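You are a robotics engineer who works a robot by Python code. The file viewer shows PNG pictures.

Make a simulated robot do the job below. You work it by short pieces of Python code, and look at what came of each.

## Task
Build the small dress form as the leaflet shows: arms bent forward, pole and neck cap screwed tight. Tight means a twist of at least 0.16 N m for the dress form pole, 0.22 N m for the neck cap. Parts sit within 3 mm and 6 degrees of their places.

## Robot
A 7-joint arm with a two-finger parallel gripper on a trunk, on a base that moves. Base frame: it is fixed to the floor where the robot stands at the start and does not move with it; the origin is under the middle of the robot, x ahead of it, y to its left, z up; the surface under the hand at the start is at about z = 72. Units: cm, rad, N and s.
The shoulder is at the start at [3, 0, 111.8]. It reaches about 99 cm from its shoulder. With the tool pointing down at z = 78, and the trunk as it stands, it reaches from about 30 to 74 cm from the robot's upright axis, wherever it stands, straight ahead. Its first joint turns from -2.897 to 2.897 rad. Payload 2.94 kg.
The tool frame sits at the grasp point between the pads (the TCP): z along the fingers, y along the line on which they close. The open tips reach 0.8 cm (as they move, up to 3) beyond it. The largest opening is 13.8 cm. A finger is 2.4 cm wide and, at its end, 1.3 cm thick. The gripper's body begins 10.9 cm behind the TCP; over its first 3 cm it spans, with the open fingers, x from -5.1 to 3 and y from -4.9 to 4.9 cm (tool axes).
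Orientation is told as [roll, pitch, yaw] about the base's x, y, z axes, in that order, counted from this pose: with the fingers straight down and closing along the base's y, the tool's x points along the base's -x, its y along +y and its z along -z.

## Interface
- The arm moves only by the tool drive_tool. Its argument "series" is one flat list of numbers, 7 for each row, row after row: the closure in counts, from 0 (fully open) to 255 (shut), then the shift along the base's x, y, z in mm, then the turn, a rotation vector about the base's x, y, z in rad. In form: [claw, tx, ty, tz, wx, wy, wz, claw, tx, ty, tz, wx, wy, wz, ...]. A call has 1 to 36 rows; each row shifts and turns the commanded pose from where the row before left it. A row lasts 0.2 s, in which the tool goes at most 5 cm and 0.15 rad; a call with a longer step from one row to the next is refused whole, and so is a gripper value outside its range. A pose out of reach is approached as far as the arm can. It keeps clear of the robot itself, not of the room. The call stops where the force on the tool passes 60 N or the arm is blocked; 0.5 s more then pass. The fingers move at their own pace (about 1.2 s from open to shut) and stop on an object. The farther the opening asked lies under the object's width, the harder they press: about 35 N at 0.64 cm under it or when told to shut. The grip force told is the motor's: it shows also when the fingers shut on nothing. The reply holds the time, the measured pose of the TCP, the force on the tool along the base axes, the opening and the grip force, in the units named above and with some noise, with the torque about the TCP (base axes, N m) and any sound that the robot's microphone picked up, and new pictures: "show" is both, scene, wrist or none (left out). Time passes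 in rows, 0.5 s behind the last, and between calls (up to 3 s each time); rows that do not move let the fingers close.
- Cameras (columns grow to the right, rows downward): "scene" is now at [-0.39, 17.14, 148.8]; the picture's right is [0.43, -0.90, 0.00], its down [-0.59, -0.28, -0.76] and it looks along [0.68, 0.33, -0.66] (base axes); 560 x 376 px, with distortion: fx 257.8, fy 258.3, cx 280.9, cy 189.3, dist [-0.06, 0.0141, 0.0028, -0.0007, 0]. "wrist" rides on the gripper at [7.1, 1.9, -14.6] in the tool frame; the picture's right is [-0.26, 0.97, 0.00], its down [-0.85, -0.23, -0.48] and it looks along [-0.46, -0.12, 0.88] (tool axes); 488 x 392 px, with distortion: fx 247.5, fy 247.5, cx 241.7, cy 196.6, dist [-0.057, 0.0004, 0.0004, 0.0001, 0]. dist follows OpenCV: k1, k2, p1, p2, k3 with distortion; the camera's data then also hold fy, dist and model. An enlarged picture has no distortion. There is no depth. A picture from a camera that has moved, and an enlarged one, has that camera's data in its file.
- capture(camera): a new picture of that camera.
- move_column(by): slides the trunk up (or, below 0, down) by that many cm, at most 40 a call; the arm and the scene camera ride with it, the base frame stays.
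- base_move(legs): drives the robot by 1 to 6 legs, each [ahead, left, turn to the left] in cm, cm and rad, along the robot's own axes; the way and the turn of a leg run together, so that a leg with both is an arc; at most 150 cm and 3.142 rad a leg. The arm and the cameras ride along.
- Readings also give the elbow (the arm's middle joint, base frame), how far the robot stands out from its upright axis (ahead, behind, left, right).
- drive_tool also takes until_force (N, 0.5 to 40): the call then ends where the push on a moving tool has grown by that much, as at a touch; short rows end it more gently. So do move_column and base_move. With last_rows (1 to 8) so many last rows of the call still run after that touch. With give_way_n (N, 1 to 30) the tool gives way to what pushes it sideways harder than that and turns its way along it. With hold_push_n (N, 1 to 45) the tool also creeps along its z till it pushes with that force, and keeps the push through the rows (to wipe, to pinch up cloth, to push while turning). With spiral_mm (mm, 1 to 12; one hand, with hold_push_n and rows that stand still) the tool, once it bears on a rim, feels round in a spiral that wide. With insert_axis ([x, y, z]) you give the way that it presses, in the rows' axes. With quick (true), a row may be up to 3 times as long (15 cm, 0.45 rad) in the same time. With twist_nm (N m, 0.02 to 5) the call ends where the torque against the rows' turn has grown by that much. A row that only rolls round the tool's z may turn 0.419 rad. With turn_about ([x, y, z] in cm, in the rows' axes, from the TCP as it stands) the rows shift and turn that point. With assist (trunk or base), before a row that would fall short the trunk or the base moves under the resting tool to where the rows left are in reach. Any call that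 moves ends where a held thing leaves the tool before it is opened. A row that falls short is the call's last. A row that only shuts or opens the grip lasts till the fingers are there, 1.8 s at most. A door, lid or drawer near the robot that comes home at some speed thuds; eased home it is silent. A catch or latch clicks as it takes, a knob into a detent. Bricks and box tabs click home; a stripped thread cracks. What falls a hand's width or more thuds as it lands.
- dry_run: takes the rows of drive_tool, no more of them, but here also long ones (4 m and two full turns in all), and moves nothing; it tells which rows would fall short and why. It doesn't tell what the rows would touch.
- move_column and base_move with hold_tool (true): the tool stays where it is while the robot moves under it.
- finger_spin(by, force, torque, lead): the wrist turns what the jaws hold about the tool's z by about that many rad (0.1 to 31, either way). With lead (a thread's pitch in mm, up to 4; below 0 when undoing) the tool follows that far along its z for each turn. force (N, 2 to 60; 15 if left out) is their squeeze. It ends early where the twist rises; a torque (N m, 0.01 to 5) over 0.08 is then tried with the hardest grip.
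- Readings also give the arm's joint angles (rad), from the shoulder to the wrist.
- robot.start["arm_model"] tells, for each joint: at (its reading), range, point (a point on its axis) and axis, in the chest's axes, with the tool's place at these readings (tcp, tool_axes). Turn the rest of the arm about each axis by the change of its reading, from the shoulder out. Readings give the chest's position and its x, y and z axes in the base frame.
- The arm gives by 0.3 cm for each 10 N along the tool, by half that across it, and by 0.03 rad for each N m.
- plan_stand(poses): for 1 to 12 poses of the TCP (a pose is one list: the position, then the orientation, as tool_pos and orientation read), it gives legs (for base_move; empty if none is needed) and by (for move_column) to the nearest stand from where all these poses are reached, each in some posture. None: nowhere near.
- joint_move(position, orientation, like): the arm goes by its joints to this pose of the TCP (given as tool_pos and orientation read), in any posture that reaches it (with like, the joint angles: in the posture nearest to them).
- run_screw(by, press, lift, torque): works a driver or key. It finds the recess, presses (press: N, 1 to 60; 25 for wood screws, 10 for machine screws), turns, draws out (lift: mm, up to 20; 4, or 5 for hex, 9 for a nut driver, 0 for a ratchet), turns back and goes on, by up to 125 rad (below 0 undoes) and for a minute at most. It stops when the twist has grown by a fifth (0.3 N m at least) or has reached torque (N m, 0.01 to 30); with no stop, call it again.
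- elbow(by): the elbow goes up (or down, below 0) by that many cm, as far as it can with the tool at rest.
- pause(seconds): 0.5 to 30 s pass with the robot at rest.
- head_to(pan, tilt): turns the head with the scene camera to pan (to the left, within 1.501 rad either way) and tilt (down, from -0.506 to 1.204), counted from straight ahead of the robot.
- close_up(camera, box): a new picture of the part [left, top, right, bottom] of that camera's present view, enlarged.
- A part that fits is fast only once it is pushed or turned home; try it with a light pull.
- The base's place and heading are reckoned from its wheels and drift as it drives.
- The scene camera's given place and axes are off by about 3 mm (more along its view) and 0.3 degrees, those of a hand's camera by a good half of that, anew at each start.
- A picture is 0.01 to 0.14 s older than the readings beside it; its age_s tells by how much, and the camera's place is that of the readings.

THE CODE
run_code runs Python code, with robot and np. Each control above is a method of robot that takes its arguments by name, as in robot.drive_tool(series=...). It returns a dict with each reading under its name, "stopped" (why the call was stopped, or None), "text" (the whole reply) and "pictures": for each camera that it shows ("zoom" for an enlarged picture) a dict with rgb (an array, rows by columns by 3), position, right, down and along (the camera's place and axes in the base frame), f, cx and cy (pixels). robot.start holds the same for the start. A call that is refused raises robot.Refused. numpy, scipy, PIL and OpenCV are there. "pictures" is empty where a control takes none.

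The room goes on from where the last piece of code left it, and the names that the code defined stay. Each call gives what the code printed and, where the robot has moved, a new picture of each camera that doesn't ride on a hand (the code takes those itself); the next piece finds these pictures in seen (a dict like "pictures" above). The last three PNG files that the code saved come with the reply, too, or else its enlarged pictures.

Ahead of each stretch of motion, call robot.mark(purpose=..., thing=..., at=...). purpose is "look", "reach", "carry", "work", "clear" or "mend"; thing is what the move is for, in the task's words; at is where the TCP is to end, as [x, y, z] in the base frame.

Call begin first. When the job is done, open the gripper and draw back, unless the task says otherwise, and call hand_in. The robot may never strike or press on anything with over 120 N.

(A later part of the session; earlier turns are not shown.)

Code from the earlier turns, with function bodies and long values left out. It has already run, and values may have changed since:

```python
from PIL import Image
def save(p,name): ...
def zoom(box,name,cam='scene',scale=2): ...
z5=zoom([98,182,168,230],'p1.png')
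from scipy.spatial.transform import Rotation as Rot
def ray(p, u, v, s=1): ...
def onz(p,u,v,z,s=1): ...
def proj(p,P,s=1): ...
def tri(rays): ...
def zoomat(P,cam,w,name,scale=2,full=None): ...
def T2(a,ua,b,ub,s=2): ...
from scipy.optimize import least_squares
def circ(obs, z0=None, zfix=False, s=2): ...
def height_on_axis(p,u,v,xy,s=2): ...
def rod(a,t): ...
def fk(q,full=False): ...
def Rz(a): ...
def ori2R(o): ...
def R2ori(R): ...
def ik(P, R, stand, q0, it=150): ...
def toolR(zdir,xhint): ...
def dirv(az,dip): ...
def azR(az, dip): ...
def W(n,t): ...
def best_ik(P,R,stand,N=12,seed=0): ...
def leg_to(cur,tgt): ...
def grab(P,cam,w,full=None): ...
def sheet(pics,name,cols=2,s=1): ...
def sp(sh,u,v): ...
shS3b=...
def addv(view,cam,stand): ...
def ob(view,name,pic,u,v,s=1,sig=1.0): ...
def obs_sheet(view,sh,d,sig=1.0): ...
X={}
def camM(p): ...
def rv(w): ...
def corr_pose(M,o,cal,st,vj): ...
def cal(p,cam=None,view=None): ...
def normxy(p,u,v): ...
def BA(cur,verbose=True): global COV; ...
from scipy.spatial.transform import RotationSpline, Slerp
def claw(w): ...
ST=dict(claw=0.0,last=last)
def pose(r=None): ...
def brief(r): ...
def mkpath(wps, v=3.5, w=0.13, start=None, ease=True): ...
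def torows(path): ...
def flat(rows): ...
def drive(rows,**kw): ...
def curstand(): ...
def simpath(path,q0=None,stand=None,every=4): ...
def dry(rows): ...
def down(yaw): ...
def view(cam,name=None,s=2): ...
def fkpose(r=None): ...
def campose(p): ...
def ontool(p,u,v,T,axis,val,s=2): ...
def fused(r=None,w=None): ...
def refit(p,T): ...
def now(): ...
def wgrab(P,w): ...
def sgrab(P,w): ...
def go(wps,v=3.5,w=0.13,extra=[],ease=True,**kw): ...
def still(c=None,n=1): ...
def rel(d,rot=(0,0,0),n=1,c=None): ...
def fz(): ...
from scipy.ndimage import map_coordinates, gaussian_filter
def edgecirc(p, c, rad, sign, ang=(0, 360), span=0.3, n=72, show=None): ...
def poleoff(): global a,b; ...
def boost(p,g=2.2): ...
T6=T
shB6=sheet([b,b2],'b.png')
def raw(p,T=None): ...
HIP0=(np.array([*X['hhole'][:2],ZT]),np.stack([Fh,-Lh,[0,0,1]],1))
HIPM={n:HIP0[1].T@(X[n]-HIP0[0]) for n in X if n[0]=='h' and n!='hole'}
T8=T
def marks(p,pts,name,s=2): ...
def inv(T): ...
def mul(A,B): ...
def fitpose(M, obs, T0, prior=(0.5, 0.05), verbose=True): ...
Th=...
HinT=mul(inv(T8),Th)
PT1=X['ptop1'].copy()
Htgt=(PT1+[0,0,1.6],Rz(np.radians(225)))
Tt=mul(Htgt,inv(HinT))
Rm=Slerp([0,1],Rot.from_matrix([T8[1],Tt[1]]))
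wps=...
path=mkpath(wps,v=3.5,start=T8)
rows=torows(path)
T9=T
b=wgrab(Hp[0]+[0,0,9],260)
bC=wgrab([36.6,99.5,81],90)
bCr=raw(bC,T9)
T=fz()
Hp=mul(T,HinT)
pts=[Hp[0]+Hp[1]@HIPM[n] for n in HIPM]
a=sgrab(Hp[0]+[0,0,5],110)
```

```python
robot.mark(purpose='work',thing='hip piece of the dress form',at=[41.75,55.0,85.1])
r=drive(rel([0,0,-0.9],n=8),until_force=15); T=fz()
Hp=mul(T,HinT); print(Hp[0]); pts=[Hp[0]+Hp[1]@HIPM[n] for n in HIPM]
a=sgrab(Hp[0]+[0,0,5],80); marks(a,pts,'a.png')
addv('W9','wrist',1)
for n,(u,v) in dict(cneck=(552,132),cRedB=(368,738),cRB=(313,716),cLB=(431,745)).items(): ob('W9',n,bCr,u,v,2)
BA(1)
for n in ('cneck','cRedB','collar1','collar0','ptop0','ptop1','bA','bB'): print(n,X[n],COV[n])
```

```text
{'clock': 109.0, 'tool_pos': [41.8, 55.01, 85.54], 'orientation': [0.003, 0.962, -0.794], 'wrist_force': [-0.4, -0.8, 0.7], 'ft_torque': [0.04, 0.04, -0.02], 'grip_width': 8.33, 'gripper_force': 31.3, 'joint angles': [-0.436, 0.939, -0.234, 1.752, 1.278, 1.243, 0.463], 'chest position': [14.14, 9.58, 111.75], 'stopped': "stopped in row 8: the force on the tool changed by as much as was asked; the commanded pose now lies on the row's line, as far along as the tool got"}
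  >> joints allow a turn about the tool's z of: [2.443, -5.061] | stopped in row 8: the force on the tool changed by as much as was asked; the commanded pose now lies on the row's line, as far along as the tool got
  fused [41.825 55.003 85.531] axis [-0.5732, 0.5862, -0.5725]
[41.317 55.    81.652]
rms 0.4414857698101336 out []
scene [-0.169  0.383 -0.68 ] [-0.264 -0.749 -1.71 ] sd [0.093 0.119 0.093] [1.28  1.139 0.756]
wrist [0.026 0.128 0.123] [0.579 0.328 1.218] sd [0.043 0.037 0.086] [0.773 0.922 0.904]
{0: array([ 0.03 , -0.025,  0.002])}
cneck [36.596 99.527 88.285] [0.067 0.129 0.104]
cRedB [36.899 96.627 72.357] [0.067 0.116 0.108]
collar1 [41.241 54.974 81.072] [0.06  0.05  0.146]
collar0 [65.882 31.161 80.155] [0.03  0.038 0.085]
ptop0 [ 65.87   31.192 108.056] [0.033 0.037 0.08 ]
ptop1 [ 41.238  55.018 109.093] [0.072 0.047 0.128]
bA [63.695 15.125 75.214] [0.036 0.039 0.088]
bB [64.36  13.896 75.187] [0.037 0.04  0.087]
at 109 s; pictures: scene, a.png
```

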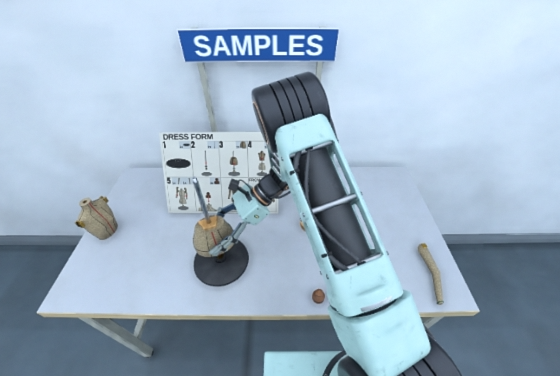

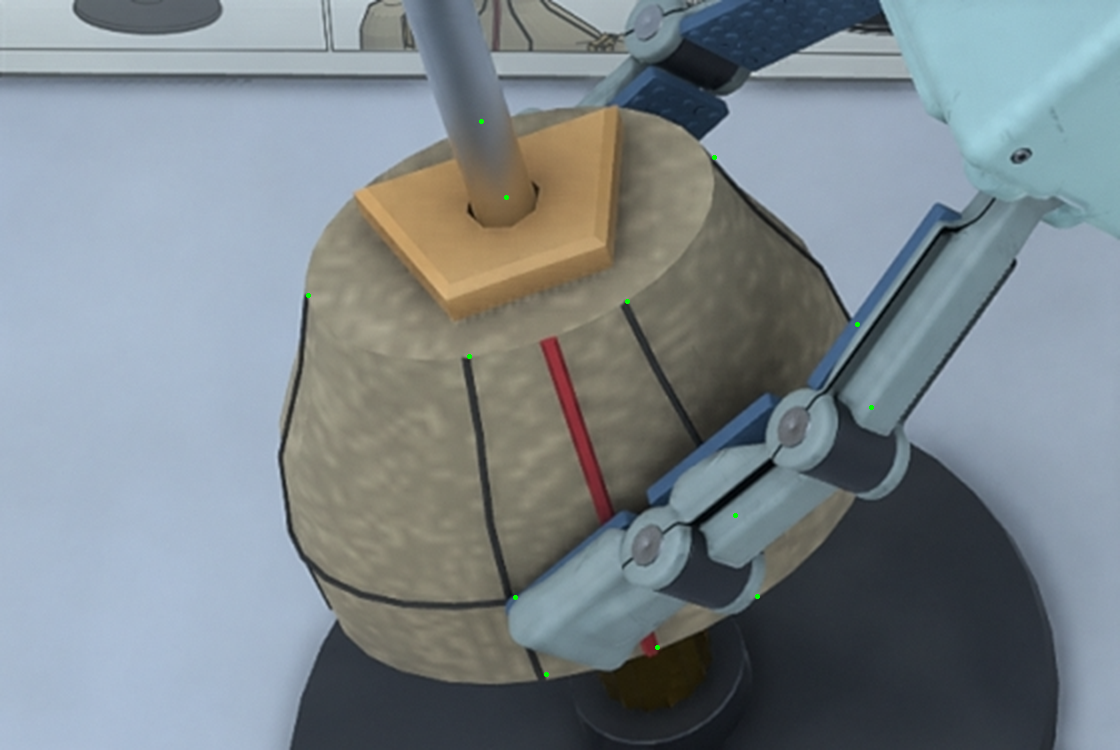

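```python
p6=cal(raw(shB6['pics'][0],T6),view='W6')
print('stud top',height_on_axis(p6,242,183,X['ptop1'][:2],1),'shoulder',height_on_axis(p6,242,48,X['ptop1'][:2],1))
pS=cal(shS3b['pics'][0],view='S3'); print(height_on_axis(pS,278,147,X['ptop0'][:2],1),height_on_axis(pS,269,210,X['ptop0'][:2],1))
la=cal(grab((203,160),'scene',56),'scene'); lb=cal(grab((235,195),'scene',56),'scene'); lc=cal(grab((232,160),'scene',56),'scene'); ld=cal(grab((259,160),'scene',56),'scene')
sheet([la],'a.png',1,2); sheet([ld],'b.png',1,2); 
le=cal(grab((181,195),'scene',52),'scene'); sheet([le],'c.png',1,2)
```

```text
stud top [ 41.238  55.019 109.092] shoulder [ 41.239  55.011 107.477]
[ 65.87   31.191 108.056] [ 65.871  31.188 106.655]
at 109 s; pictures: a.png, b.png, c.png
```

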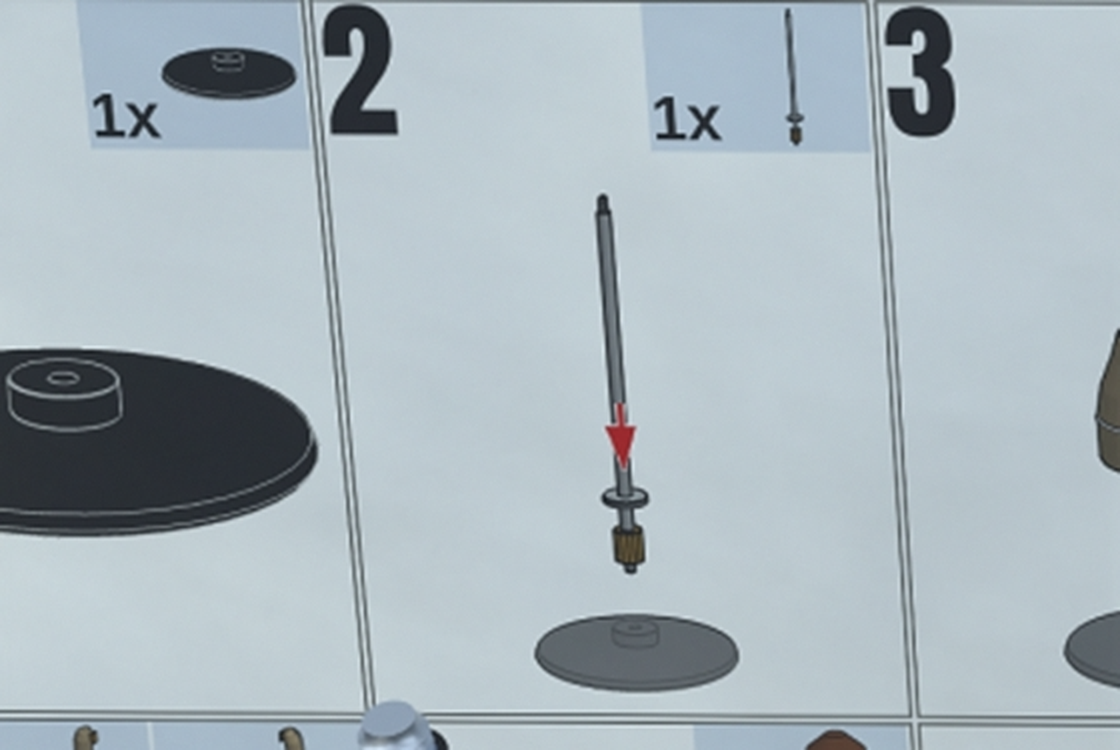

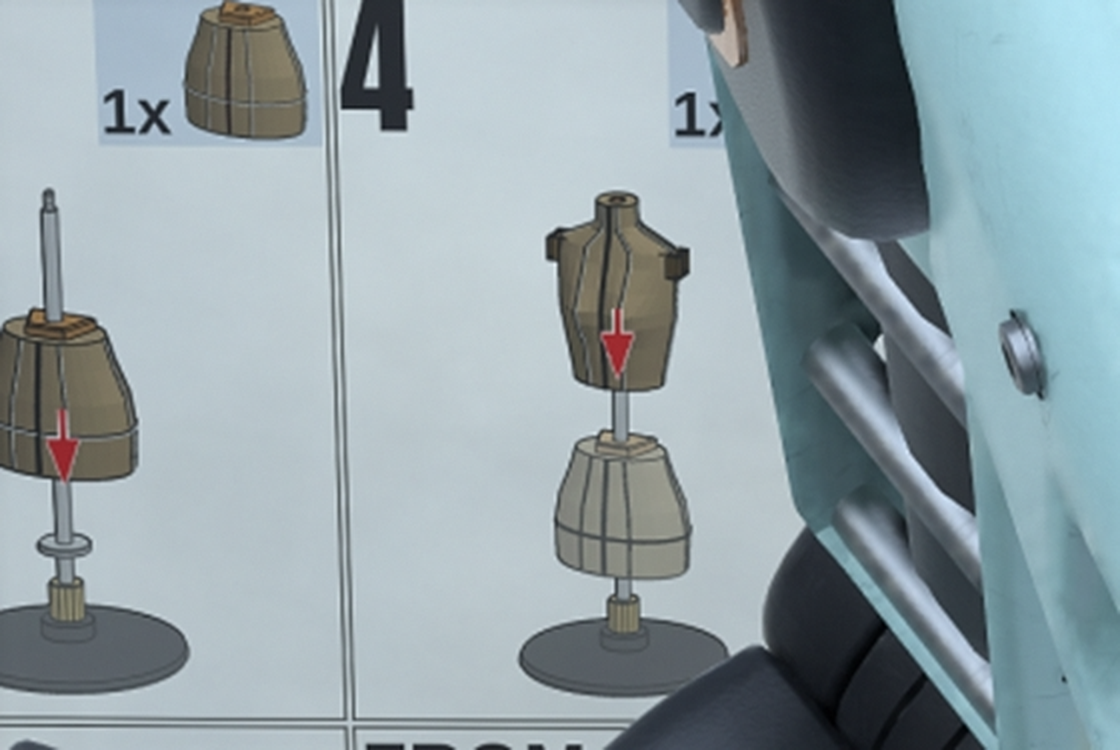

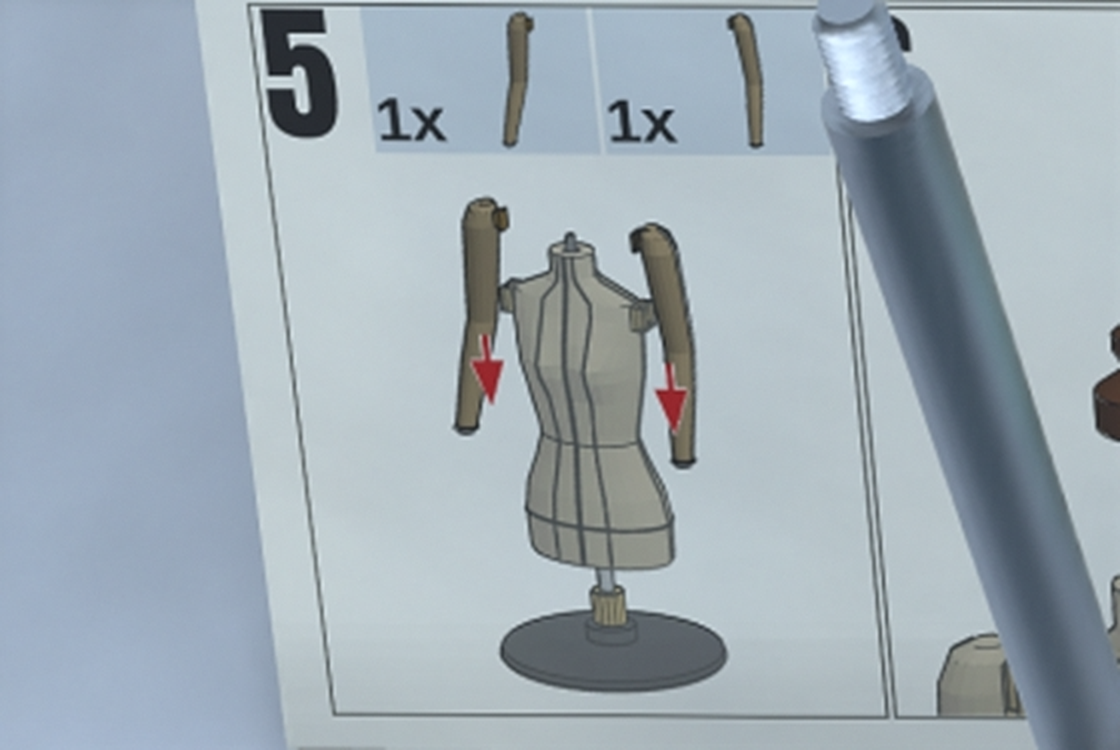

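```python
now()
E=np.array([*W(40.3,70),72.3]); E2=np.array([*W(40.3,28),72.3])
e1=wgrab(E,50); e2=sgrab(E,40); e3=wgrab(E2,50); e4=sgrab(E2,40)
def edge_line(p,t,z):
    ns=np.linspace(38.5,42.5,401); L=np.array([[*W(n,t),z] for n in ns]); uv=proj(p,L)
    g=p['rgb'].astype(float); prof=np.stack([map_coordinates(gaussian_filter(g[...,k],1),[uv[:,1],uv[:,0]],order=1) for k in range(3)],1)
    d=np.gradient(prof[:,2]); return ns[d.argmax()]
for z in (71.8,72.0,72.2,72.4,72.6): print(z,[round(edge_line(p,t,z),2) for p,t in ((e1,70),(e2,70),(e3,28),(e4,28))])
sheet([e1,e3,wgrab(X['cRedB'],70),wgrab([41.24,55,81],120)],'a.png'); sheet([e2,e4],'b.png')
```

```text
71.8 [np.float64(40.47), np.float64(40.75), np.float64(41.23), np.float64(40.89)]
72.0 [np.float64(40.63), np.float64(40.68), np.float64(41.4), np.float64(40.83)]
72.2 [np.float64(40.8), np.float64(40.62), np.float64(41.56), np.float64(40.76)]
72.4 [np.float64(40.96), np.float64(40.55), np.float64(41.72), np.float64(40.7)]
72.6 [np.float64(41.12), np.float64(40.49), np.float64(41.89), np.float64(40.63)]
at 109 s; pictures: a.png, b.png
```

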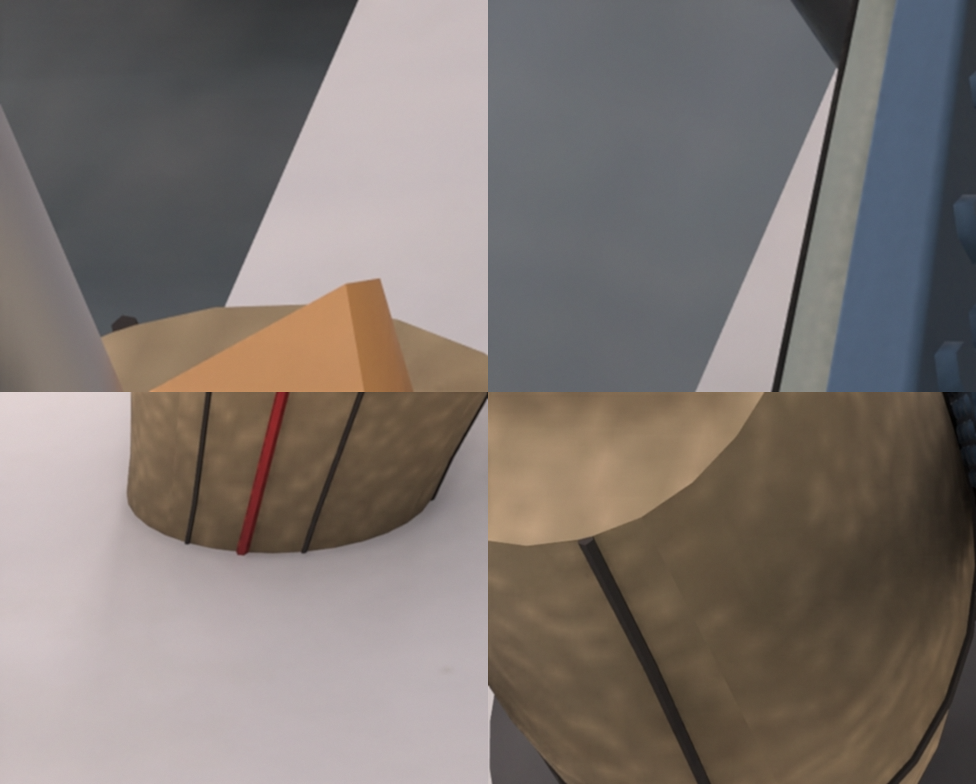

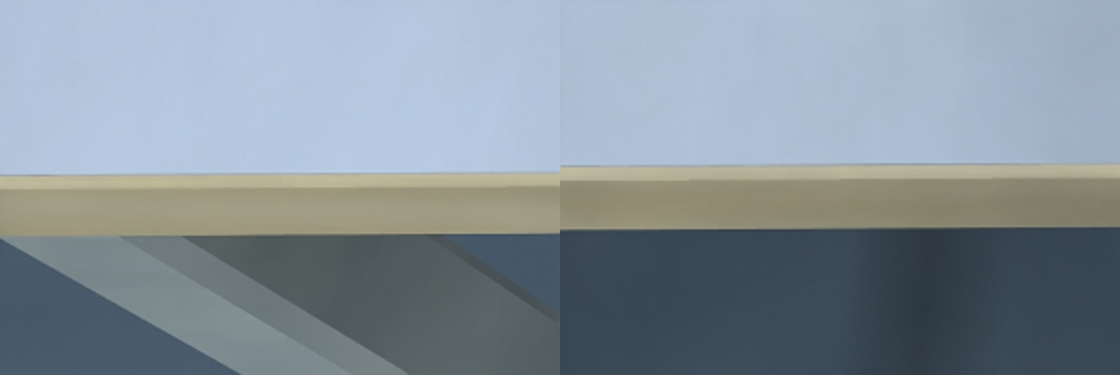

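```python
def onplane(p,u,v,P0,n,s=2):
    o,d=ray(p,u,v,s); return o+d*((np.array(P0)-o)@n)/(d@n)
# more chest points in three views
cp={'cRsh':((389,325),(459,310),(818,571)),'cLsh':((575,359),(584,205),(877,507)),'cRT':((494,177),(426,154),(788,496)),'cLT':((560,190),(471,120),(811,475)),
    'cRbust':((311,572),(622,483),(923,649)),'cSRT':((465,119),(337,167),(739,506)),'cSLend':((759,325),(620,108),(896,454))}
for n,(w,s0,s3) in cp.items():
    ob('W9',n,bCr,*w,2,1.5); ob('S0',n,z5,*s0,2,1.5); obs_sheet('S3',shS3b,{n:s3},1.5)
BA(1)
d=(X['cLB']-X['cRB'])+(X['cLsh']-X['cRsh']); azc=np.arctan2(d[1],d[0]); d2=X['cSLend']-X['cSRT']; print(np.degrees(azc),np.degrees(np.arctan2(d2[1],d2[0])))
azc=(azc+np.arctan2(d2[1],d2[0]))/2
CH0=(np.array([*X['cneck'][:2],X['cRedB'][2]]),Rz(azc-np.pi/2))
CHM={n:CH0[1].T@(X[n]-CH0[0]) for n in X if n[0]=='c' and n[1] not in 'ao'}
for n in CHM: print(n,CHM[n])
pc_=cal(bCr,view='W9')
for u,v in [(640,148),(623,222),(635,246),(759,325),(465,119),(445,190),(420,208),(278,236)]: print(CH0[1].T@(onplane(pc_,u,v,CH0[0],CH0[1][:,0])-CH0[0]))
T=now()
Rc=azR(np.radians(90),np.radians(30)); Cc=X['cneck']+[0,0,0.1]; Pc=Cc-1.2*Rc[:,2]; PreC=Pc-7*Rc[:,2]+[0,0,1.5]
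Rm=Slerp([0,1],Rot.from_matrix([T[1],Rc]))
wps=[(T[0]-8*T[1][:,2],T[1],claw(11)),([53,43,104],Rm(0.15).as_matrix(),claw(9)),([48,48,117],Rm(0.4).as_matrix(),claw(7)),([38,64,117],Rm(0.7).as_matrix(),claw(6.5)),([34,84,110],Rm(0.95).as_matrix(),claw(6.5)),(PreC,Rc,claw(6.5))]
path=mkpath(wps,v=4.2,start=T); q=simpath(path,every=3); rows=torows(path); dry(rows)
dry([[0,*((Pc-T[0])*10),*Rot.from_matrix(Rc@T[1].T).as_rotvec()]])
print(ik(Pc,Rc,curstand(),q))
```

```text
rms 0.46900630263534904 out []
scene [-0.171  0.378 -0.684] [-0.296 -0.708 -1.662] sd [0.092 0.118 0.092] [1.271 1.136 0.753]
wrist [0.027 0.131 0.123] [0.62  0.27  1.308] sd [0.043 0.037 0.086] [0.77  0.919 0.898]
{0: array([ 0.028, -0.025,  0.002])}
6.337992123031016 5.370300224445387
cLB [2.697 1.538 0.004]
cRB [ 2.68  -1.516  0.001]
cRedB [2.918 0.005 0.   ]
cSB [-0.033 -3.969  0.005]
cneck [ 0.     0.    15.925]
cLT [ 1.581  0.68  15.864]
cLsh [ 1.903  1.97  12.158]
cRT [ 1.56  -0.65  15.882]
cRbust [ 4.588 -1.967  7.067]
cRsh [ 1.98  -1.97  12.137]
cSLend [ 0.088  5.138 12.182]
cSRT [ 0.029 -1.758 15.92 ]
[ 0.     1.755 15.86 ]
[ 0.     1.875 14.069]
[-0.     2.252 13.541]
[ 0.     5.128 12.155]
[-0.    -1.76  15.868]
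[-0.   -1.82 14.09]
[ 0.    -2.248 13.533]
[ 0.    -5.184 12.139]
0 [41.825 55.003 85.531] [-0.437  0.937 -0.233  1.757  1.28   1.241  0.46 ] 
3 [46.924 49.761 90.827] [-0.347  0.853 -0.311  1.731  1.162  1.378  0.507] 
6 [ 52.291  43.804 100.158] [-0.245  0.704 -0.399  1.694  1.074  1.544  0.617] 
9 [ 51.303  44.577 111.939] [-0.302  0.445 -0.448  1.742  1.081  1.568  0.865] 
12 [ 44.805  52.032 117.   ] [-0.51   0.195 -0.405  1.927  1.173  1.265  1.114] 
15 [ 38.495  62.622 117.   ] [-0.718  0.151 -0.27   1.982  1.333  0.869  1.264] 
18 [ 35.341  74.309 114.947] [-0.862  0.324 -0.164  1.819  1.497  0.574  1.334] 
21 [ 34.02   85.004 109.12 ] [-0.947  0.598 -0.098  1.571  1.708  0.362  1.272] 
24 [35.512 91.123 98.624] [-0.956  0.907 -0.098  1.337  1.974  0.351  1.045] 
26 [36.595 92.427 93.984] [-0.957  1.027 -0.117  1.249  2.064  0.372  0.974] 
DRY every row is in reach
DRY every row is in reach
(array([-0.946,  1.304, -0.069,  0.819,  1.656,  0.283,  1.395]), 2.8655957759011364e-05)
at 109 s; pictures: scene
```

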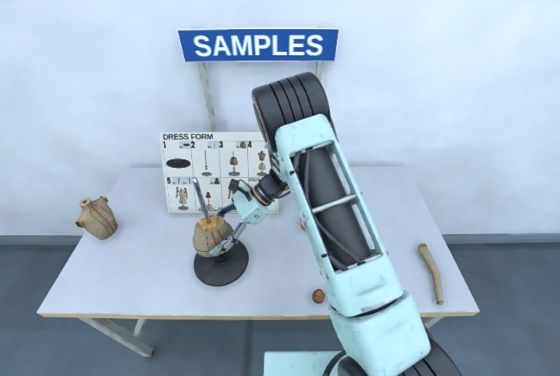

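```python
def segdist(a0,a1,b0,b1):
    A=a0+np.linspace(0,1,40)[:,None]*(a1-a0); B=b0+np.linspace(0,1,40)[:,None]*(b1-b0); return np.linalg.norm(A[:,None]-B[None],axis=2).min()
def armpts(q,stand=None):
    stand=stand or curstand(); p,R,pts,axs=fk(q,True); Rc=Rz(stand[2]); c=np.array([stand[0],stand[1],stand[3]])
    return [c+Rc@x for x in (pts[1],pts[3],pts[5],p-11*R[:,2],p+3*R[:,2])]
def clear(path,every=3,q0=None):
    P,R,C=path; q=np.array(ST['last']['joint angles'] if q0 is None else q0)
    for i in range(len(P)):
        q,e=ik(P[i],R[i].as_matrix(),curstand(),q); L=armpts(q)
        d=[round(segdist(L[k],L[k+1],PT1,PT1-[0,0,34]),1) for k in range(4)]
        if i%every==0 or i==len(P)-1 or e>2e-3: print(i,P[i].round(1),q.round(2),np.array(d),'ERR' if e>2e-3 else '')
    return q
Rc=azR(np.radians(78),np.radians(32)); Cc=X['cneck']+[0,0,0.0]; Pc=Cc-1.2*Rc[:,2]; PreC=Pc-6*Rc[:,2]+[0,0,1.5]
Rm=Slerp([0,1],Rot.from_matrix([T[1],Rc]))
wps=[(T[0]-8*T[1][:,2],T[1],claw(11)),([52,43,104],Rm(0.1).as_matrix(),claw(9)),([45,48,117],Rm(0.35).as_matrix(),claw(7)),([34,64,117],Rm(0.7).as_matrix(),claw(6.5)),([33,84,109],Rm(0.95).as_matrix(),claw(6.5)),(PreC,Rc,claw(6.5)),(Pc,Rc,None)]
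path=mkpath(wps,v=4.2,start=T); q=clear(path,2)
CinT=mul(inv((Pc,Rc)),CH0)
for z in (111,91.8):
    Tt=mul((np.array([*PT1[:2],z]),Rz(np.radians(225))),inv(CinT))
    r=dry([[0,*((Pc+[0,0,20]-T[0])*10),*Rot.from_matrix(Rc@T[1].T).as_rotvec()],[0,*((Tt[0]-Pc-[0,0,20])*10),*Rot.from_matrix(Tt[1]@Rc.T).as_rotvec()]])
    f,m,qq=best_ik(Tt[0],Tt[1],curstand()); print(qq,armpts(qq))
```

```text
0 [41.8 55.  85.5] [-0.44  0.94 -0.23  1.76  1.28  1.24  0.46] [31.3 21.   9.5  0.5] 
2 [44.8 52.1 88.1] [-0.39  0.9  -0.28  1.74  1.21  1.32  0.48] [33.5 24.5 13.6  2.2] 
4 [48.6 47.5 93.8] [-0.31  0.8  -0.34  1.73  1.13  1.43  0.53] [37.8 30.3 19.6  8.1] 
6 [ 51.5  43.7 100.4] [-0.26  0.68 -0.4   1.72  1.06  1.54  0.61] [41.6 35.9 24.3 12.8] 
8 [ 51.1  43.6 108.4] [-0.29  0.5  -0.44  1.76  1.06  1.56  0.77] [45.4 39.3 24.8 12.7] 
10 [ 47.5  46.  115.3] [-0.4   0.28 -0.46  1.86  1.08  1.47  0.98] [48.7 39.7 23.5  9.6] 
12 [ 41.8  51.2 117. ] [-0.56  0.07 -0.4   2.05  1.15  1.15  1.16] [50.4 35.  19.1  6.4] 
14 [ 36.7  57.6 117. ] [-0.71 -0.   -0.27  2.14  1.27  0.81  1.3 ] [50.6 30.1 15.6  9.4] 
16 [ 33.9  65.2 117. ] [-0.83  0.05 -0.15  2.08  1.4   0.51  1.41] [50.4 26.5 15.4 14. ] 
18 [ 33.3  73.1 115. ] [-0.9   0.23 -0.08  1.92  1.54  0.32  1.41] [48.8 22.7 16.8 16.8] 
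20 [ 33.   80.5 111.4] [-0.97  0.43 -0.05  1.74  1.79  0.17  1.26] [45.4 20.1 18.5 20.4] 
22 [ 33.2  86.6 106. ] [-1.14  0.66 -0.22  1.56  2.11  0.16  1.1 ] [40.9 18.7 18.7 24.5] 
24 [34.4 90.3 98.8] [-1.22  0.88 -0.36  1.41  2.29  0.23  1.06] [35.7 17.1 17.5 27.6] 
26 [35.6 94.9 92.1] [-1.16  1.11 -0.31  1.14  2.29  0.18  1.09] [28.5 16.5 20.2 31.7] 
28 [36.4 98.5 88.9] [-0.98  1.28  0.03  0.85  2.03 -0.    1.08] [21.4 14.1 23.1 35.1] 
DRY would fall short: row 2 (row 2: the arm would meet the robot's body; short by 25.0 cm and 0.454 rad; the last pose is in reach with the trunk moved by -20.0 cm; with assist the robot looks for a place from which the rows are in reach)
[-1.401 -0.131 -0.244  1.964 -1.105  0.992 -1.609] [array([ 16.952,  10.626, 111.75 ]), array([ 18.026,   9.399, 147.878]), array([ 19.789,  44.021, 141.973]), array([ 32.013,  50.293, 133.39 ]), array([ 42.577,  55.71 , 125.971])]
DRY would fall short: row 2 (row 2: the arm would meet the robot's body; short by 13.3 cm and 0.262 rad; another posture of the arm reaches the last pose; with assist the robot looks for a place from which the rows are in reach)
[-1.485  0.138 -0.375  2.299 -1.54   0.754 -0.882] [array([ 16.952,  10.626, 111.75 ]), array([ 15.994,  18.784, 146.97 ]), array([ 19.789,  44.021, 122.773]), array([ 32.013,  50.293, 114.19 ]), array([ 42.577,  55.71 , 106.771])]
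at 109 s; pictures: scene
```

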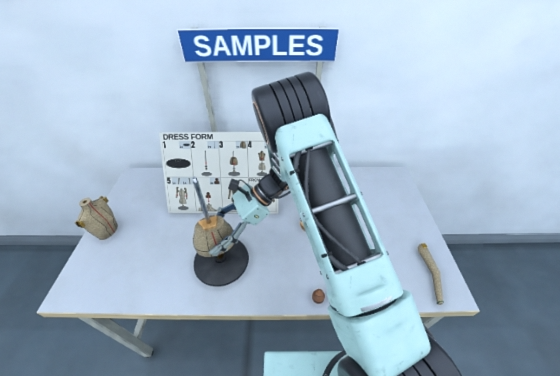

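```python
T=now(); HIP1=mul(T,HinT)
Rc=down(azc); Rm=Slerp([0,1],Rot.from_matrix([T[1],down(np.radians(-25)),])); 
Pw=np.array([*W(63,40),116.5])
wps=[(T[0]-0.3*T[1][:,2],T[1],claw(10.6)),(T[0]-8*T[1][:,2],T[1],claw(10.6)),([51,46,104],Rm(0.3).as_matrix(),claw(8)),([49,50,115.5],Rm(0.85).as_matrix(),claw(6.5)),(Pw,Rc,claw(6.5))]
path=mkpath(wps[1:],v=4.0,start=T); q=clear(path,1); rows=torows(path)
for k in range(5): rows[k][0]=claw(10.6)
dry(rows)
robot.mark(purpose='clear',thing='hip piece of the dress form',at=[float(x) for x in Pw])
r=drive(still(claw(10.6))+rows); fz()
a=sgrab(HIP1[0]+[0,0,5],80); marks(a,[HIP1[0]+HIP1[1]@HIPM[n] for n in HIPM],'a.png'); SRAW=view('scene'); aH=raw(a)
```

```text
0 [41.8 55.  85.5] [-0.44  0.94 -0.23  1.76  1.28  1.24  0.46] [31.3 21.   9.5  0.5] 
1 [42.8 54.  86.2] [-0.42  0.93 -0.25  1.75  1.26  1.26  0.46] [32.  22.1 10.8  0.5] 
2 [44.6 52.1 87.8] [-0.39  0.9  -0.27  1.74  1.22  1.31  0.48] [33.3 24.4 13.5  2.1] 
3 [46.6 50.1 90.4] [-0.36  0.86 -0.31  1.73  1.16  1.37  0.51] [35.2 26.8 16.2  4.8] 
4 [48.2 48.6 93.6] [-0.38  0.78 -0.36  1.71  1.08  1.39  0.56] [37.5 28.5 17.9  7.1] 
5 [49.5 47.4 97. ] [-0.39  0.71 -0.4   1.69  1.    1.41  0.62] [39.5 30.3 19.3  9.1] 
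6 [ 50.6  46.4 100.6] [-0.42  0.64 -0.44  1.65  0.92  1.44  0.68] [41.3 32.1 20.2 10.7] 
7 [ 51.   46.  104.3] [-0.47  0.56 -0.48  1.61  0.83  1.46  0.76] [42.9 33.6 20.4 11.5] 
8 [ 50.8  46.4 107.5] [-0.55  0.49 -0.51  1.56  0.73  1.45  0.84] [44.3 34.3 20.2 11.4] 
9 [ 50.4  47.2 110.8] [-0.64  0.44 -0.53  1.5   0.61  1.46  0.94] [45.3 35.1 20.3 10.8] 
10 [ 49.8  48.3 113.5] [-0.72  0.41 -0.54  1.43  0.5   1.48  1.03] [45.8 35.8 20.6 10.1] 
11 [ 49.2  49.5 115.2] [-0.81  0.4  -0.55  1.37  0.39  1.48  1.1 ] [46.  35.9 20.6  9.7] 
12 [ 48.6  50.8 115.7] [-0.85  0.41 -0.54  1.33  0.33  1.49  1.08] [45.7 35.5 20.1  8.9] 
13 [ 47.9  52.5 116. ] [-0.87  0.44 -0.51  1.28  0.3   1.5   1.02] [45.2 35.2 19.7  7.9] 
14 [ 47.1  54.4 116.3] [-0.89  0.47 -0.49  1.22  0.28  1.52  0.95] [44.5 34.8 19.3  7.1] 
15 [ 46.1  56.6 116.4] [-0.91  0.51 -0.46  1.15  0.25  1.54  0.89] [43.6 34.4 19.1  6.7] 
16 [ 45.3  58.6 116.5] [-0.93  0.54 -0.44  1.09  0.23  1.56  0.84] [42.6 34.1 19.2  7. ] 
17 [ 44.9  59.6 116.5] [-0.93  0.56 -0.43  1.05  0.22  1.57  0.82] [42.1 33.9 19.3  7.3] 
DRY every row is in reach
{'clock': 113.5, 'tool_pos': [44.91, 59.69, 116.44], 'orientation': [-0.006, 0.003, 0.101], 'wrist_force': [-0.1, 0.6, -0.6], 'ft_torque': [0.0, -0.01, 0.02], 'grip_width': 6.57, 'gripper_force': 0.0, 'joint angles': [-0.93, 0.572, -0.422, 1.044, 0.223, 1.574, 0.822], 'chest position': [14.14, 9.57, 111.77], 'stopped': None}
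  >> joints allow a turn about the tool's z of: [2.443, -4.014]
  fused [ 44.822  59.664 116.378] axis [-0.0037, -0.0062, -1.0]
at 114 s; pictures: scene, a.png
```

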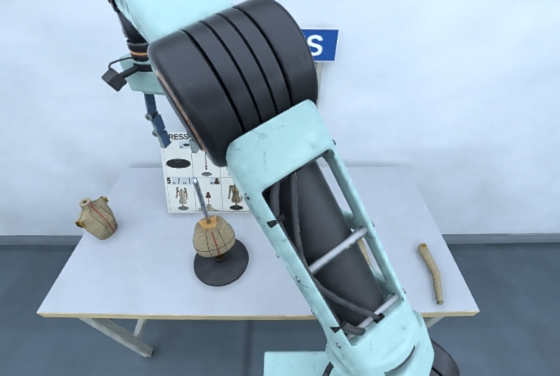

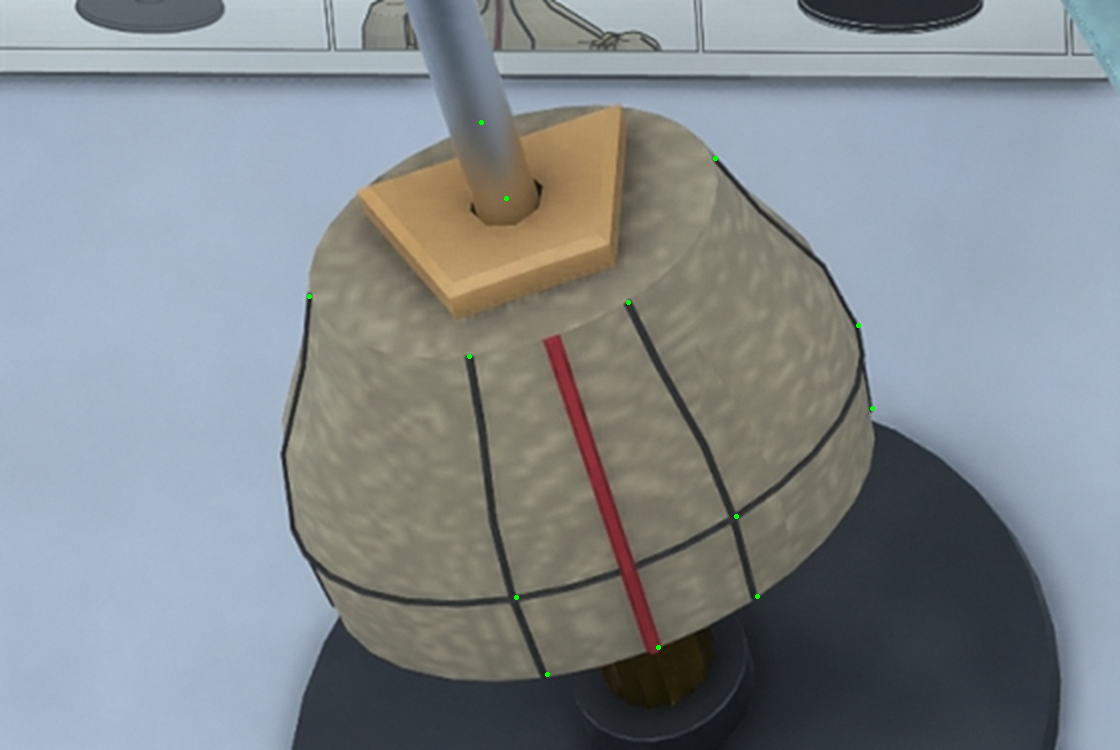

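```python
T10=ST['T']; addv('W10','wrist',1); addv('S10','scene',1)
shW10=sheet([raw(wgrab(P,40),T10) for P in (X['ptop1'],X['leafR'],X['leafL'],X['captop'])],'c.png')
shS10=sheet([raw(sgrab(X['ptop1'],24))],'d.png',1)
robot.mark(purpose='reach',thing='chest piece of the dress form',at=[36.6,99.5,89.3])
r=brief(robot.base_move(legs=[[0,33,0]])); print(r['robot x, y, heading'],r['chest axes']); T11=fz(); SRAW=view('scene')
addv('W11','wrist',2); addv('S11','scene',2)
shS11=sheet([raw(sgrab(X[k],36)) for k in ('ptop1','leafL','cneck','cRedB','leafR')]+shS10['pics'],'a.png')
shW11=sheet([raw(wgrab(X[k],50),T11) for k in ('leafL','cneck','cRedB','leafR')],'b.png')
import os; os.remove('d.png')
```

```text
{'clock': 117.0, 'tool_pos': [33.48, 90.27, 116.4], 'orientation': [-0.004, 0.005, 0.1], 'wrist_force': [1.1, 0.6, 0.5], 'ft_torque': [0.01, -0.02, -0.02], 'grip_width': 6.57, 'gripper_force': 0.0, 'joint angles': [-0.93, 0.571, -0.422, 1.045, 0.223, 1.573, 0.822], 'chest position': [2.56, 40.3, 111.81], 'stopped': None}
[2.89, 40.25, 0.353] [[0.9374, 0.3483, 0.0], [-0.3483, 0.9374, 0.0003], [0.0001, -0.0003, 1.0]]
  fused [ 33.405  90.342 116.398] axis [-0.0044, -0.0046, -1.0]
at 117 s; pictures: scene, c.png, a.png, b.png
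```

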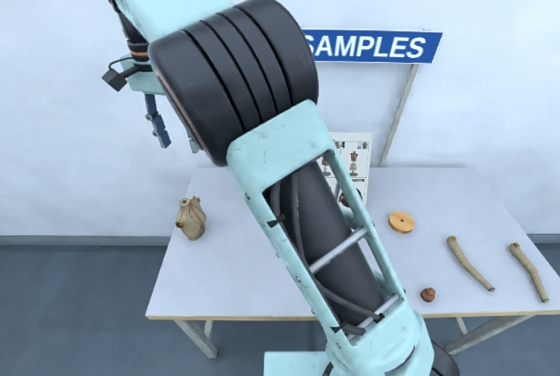

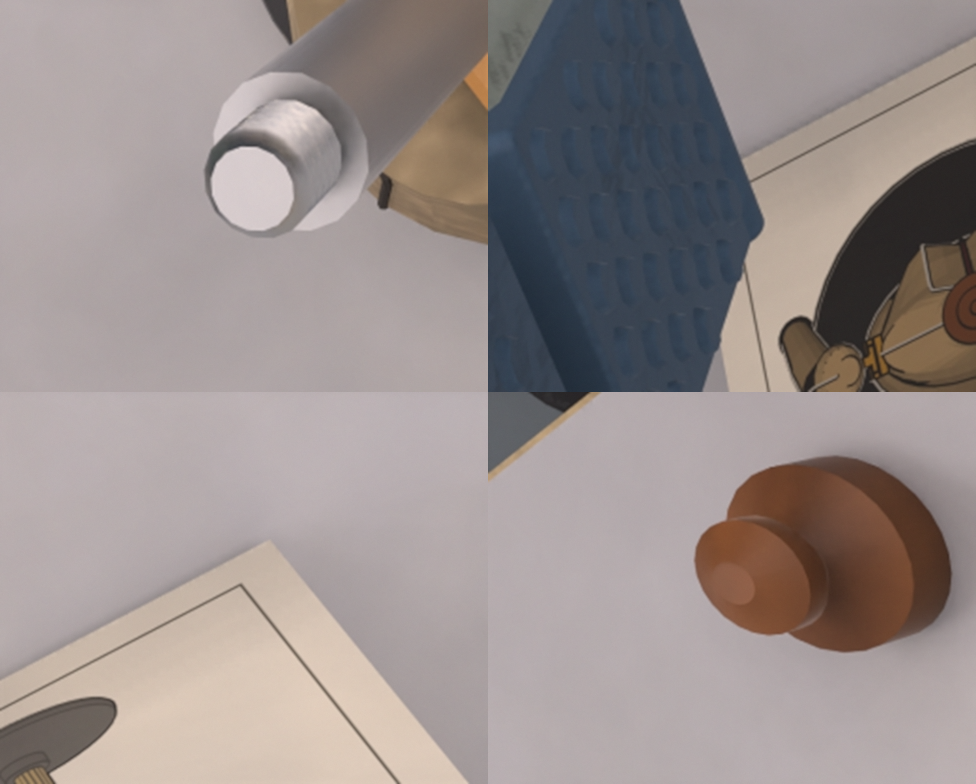

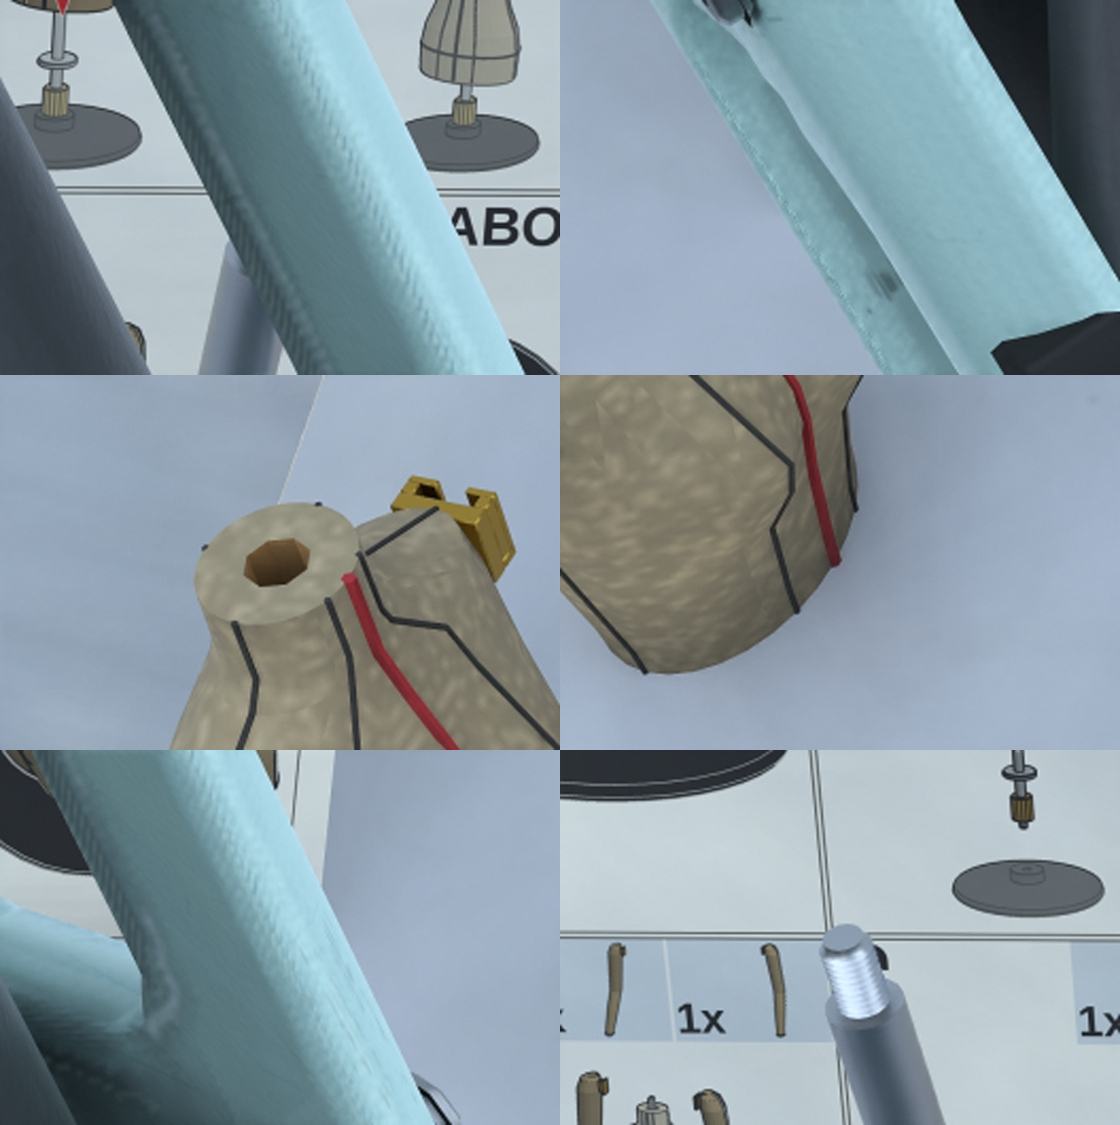

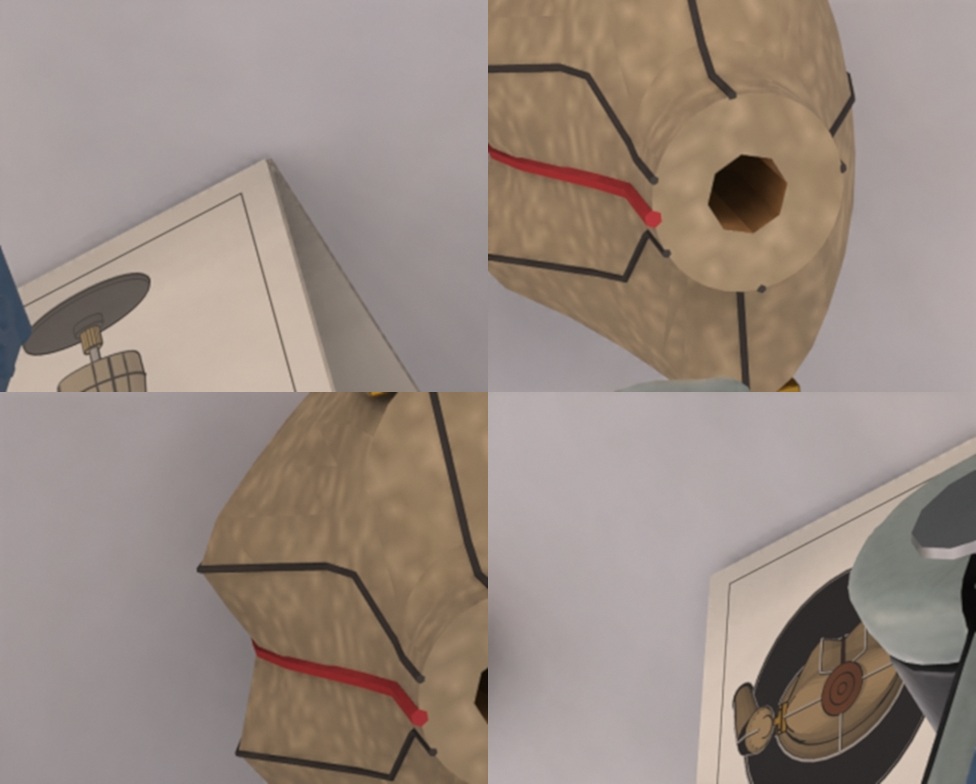

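```python
obs_sheet('W10',shW10,dict(ptop1=(252,188.5),leafL=(241,585),captop=(733,583)))
obs_sheet('S10',shS11,dict(ptop1=(843,938)))
obs_sheet('S11',shS11,dict(cneck=(277,563),cSRT=(234,623),cRT=(328,599),cLT=(359,553),cSLend=(437,509),cSLT=(319,504),cBT=(204,548),cRedB=(835,563),cRB=(797,612),cLB=(856,511),cSB=(646,673),cRbust=(792,465)),1.3)
obs_sheet('W11',shW11,dict(leafL=(242,194),cneck=(748,194),cSRT=(733,96),cRT=(654,180),cLT=(667,254),cSLT=(762,289),cBT=(843,168),leafR=(730,584)),1.3)
BA(2)
for n in ('cneck','cRedB','ptop1','collar1'): print(n,X[n],COV[n])
def az2(a,b): d=X[a]-X[b]; return np.arctan2(d[1],d[0])
print(np.degrees([az2('cLB','cRB'),az2('cSLend','cSB'),az2('cSLT','cSRT'),az2('cSLend','cSRT')]))
azc=az2('cSLend','cSB')
CH0=(np.array([*X['cneck'][:2],X['cRedB'][2]]),Rz(azc-np.pi/2))
CHM={n:CH0[1].T@(X[n]-CH0[0]) for n in X if n[0]=='c' and n[1] not in 'ao'}
Rc=down(azc); Pc=X['cneck']+[0,0,1.05]
r=go([(Pc+[-0.3,-1,12],Rc,claw(6)),(Pc+[0,0,3.5],Rc,claw(5.5))]); T12=ST['T']; SRAW=view('scene')
b=wgrab(X['cneck']-[1.5,0,2],190); marks(b,[X[n] for n in CHM],'b.png'); b12=raw(b,T12)
a=sgrab(X['cneck']-[0,0,3],80); marks(a,[X[n] for n in CHM],'a.png')
sockR=CH0[0]+CH0[1]@[0,-5.6,12]
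sk1=raw(wgrab(sockR,44),T12); sk2=raw(sgrab(sockR-[0,0,0.7],22)); sk3=raw(sgrab(CH0[0]+CH0[1]@[0,5.6,11.5],22))
im=Image.new('RGB',(1048,784)); im.paste(Image.fromarray(sk1['rgb']),(0,0)); im.paste(Image.fromarray(sk2['rgb']),(488,0)); im.paste(Image.fromarray(sk3['rgb']),(488,392)); im.save('c.png')
```

```text
rms 0.4962443370871824 out [('S3', 'cRbust', array([-2.6, -1.1]))]
scene [-0.101  0.385 -0.697] [-0.46  -2.226 -1.912] sd [0.08  0.106 0.089] [1.177 0.977 0.714]
wrist [-0.009  0.138  0.189] [1.067 1.94  0.365] sd [0.039 0.035 0.075] [0.701 0.716 0.782]
{0: array([-0.206,  0.132, -0.001]), 1: array([-0.206,  0.187, -0.003])}
cneck [36.592 99.881 88.151] [0.055 0.058 0.08 ]
cRedB [36.881 96.987 72.179] [0.06  0.072 0.088]
ptop1 [ 41.152  55.159 109.047] [0.089 0.073 0.086]
collar1 [41.151 55.142 80.991] [0.094 0.078 0.106]
[5.343 5.396 5.531 5.188]
{'clock': 119.5, 'tool_pos': [36.8, 99.93, 92.48], 'orientation': [0.0, 0.003, 0.093], 'wrist_force': [-0.4, -0.3, -0.3], 'ft_torque': [0.03, 0.02, -0.01], 'grip_width': 5.59, 'gripper_force': 0.0, 'joint angles': [-0.866, 1.026, -0.33, 0.906, 0.298, 1.25, 0.853], 'chest position': [2.54, 40.35, 111.81], 'stopped': None}
  >> joints allow a turn about the tool's z of: [2.269, -4.189]
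  fused [36.677 99.906 92.474] [0.0002, 0.0026, 0.0949]
at 119 s; pictures: scene, b.png, a.png, c.png
```

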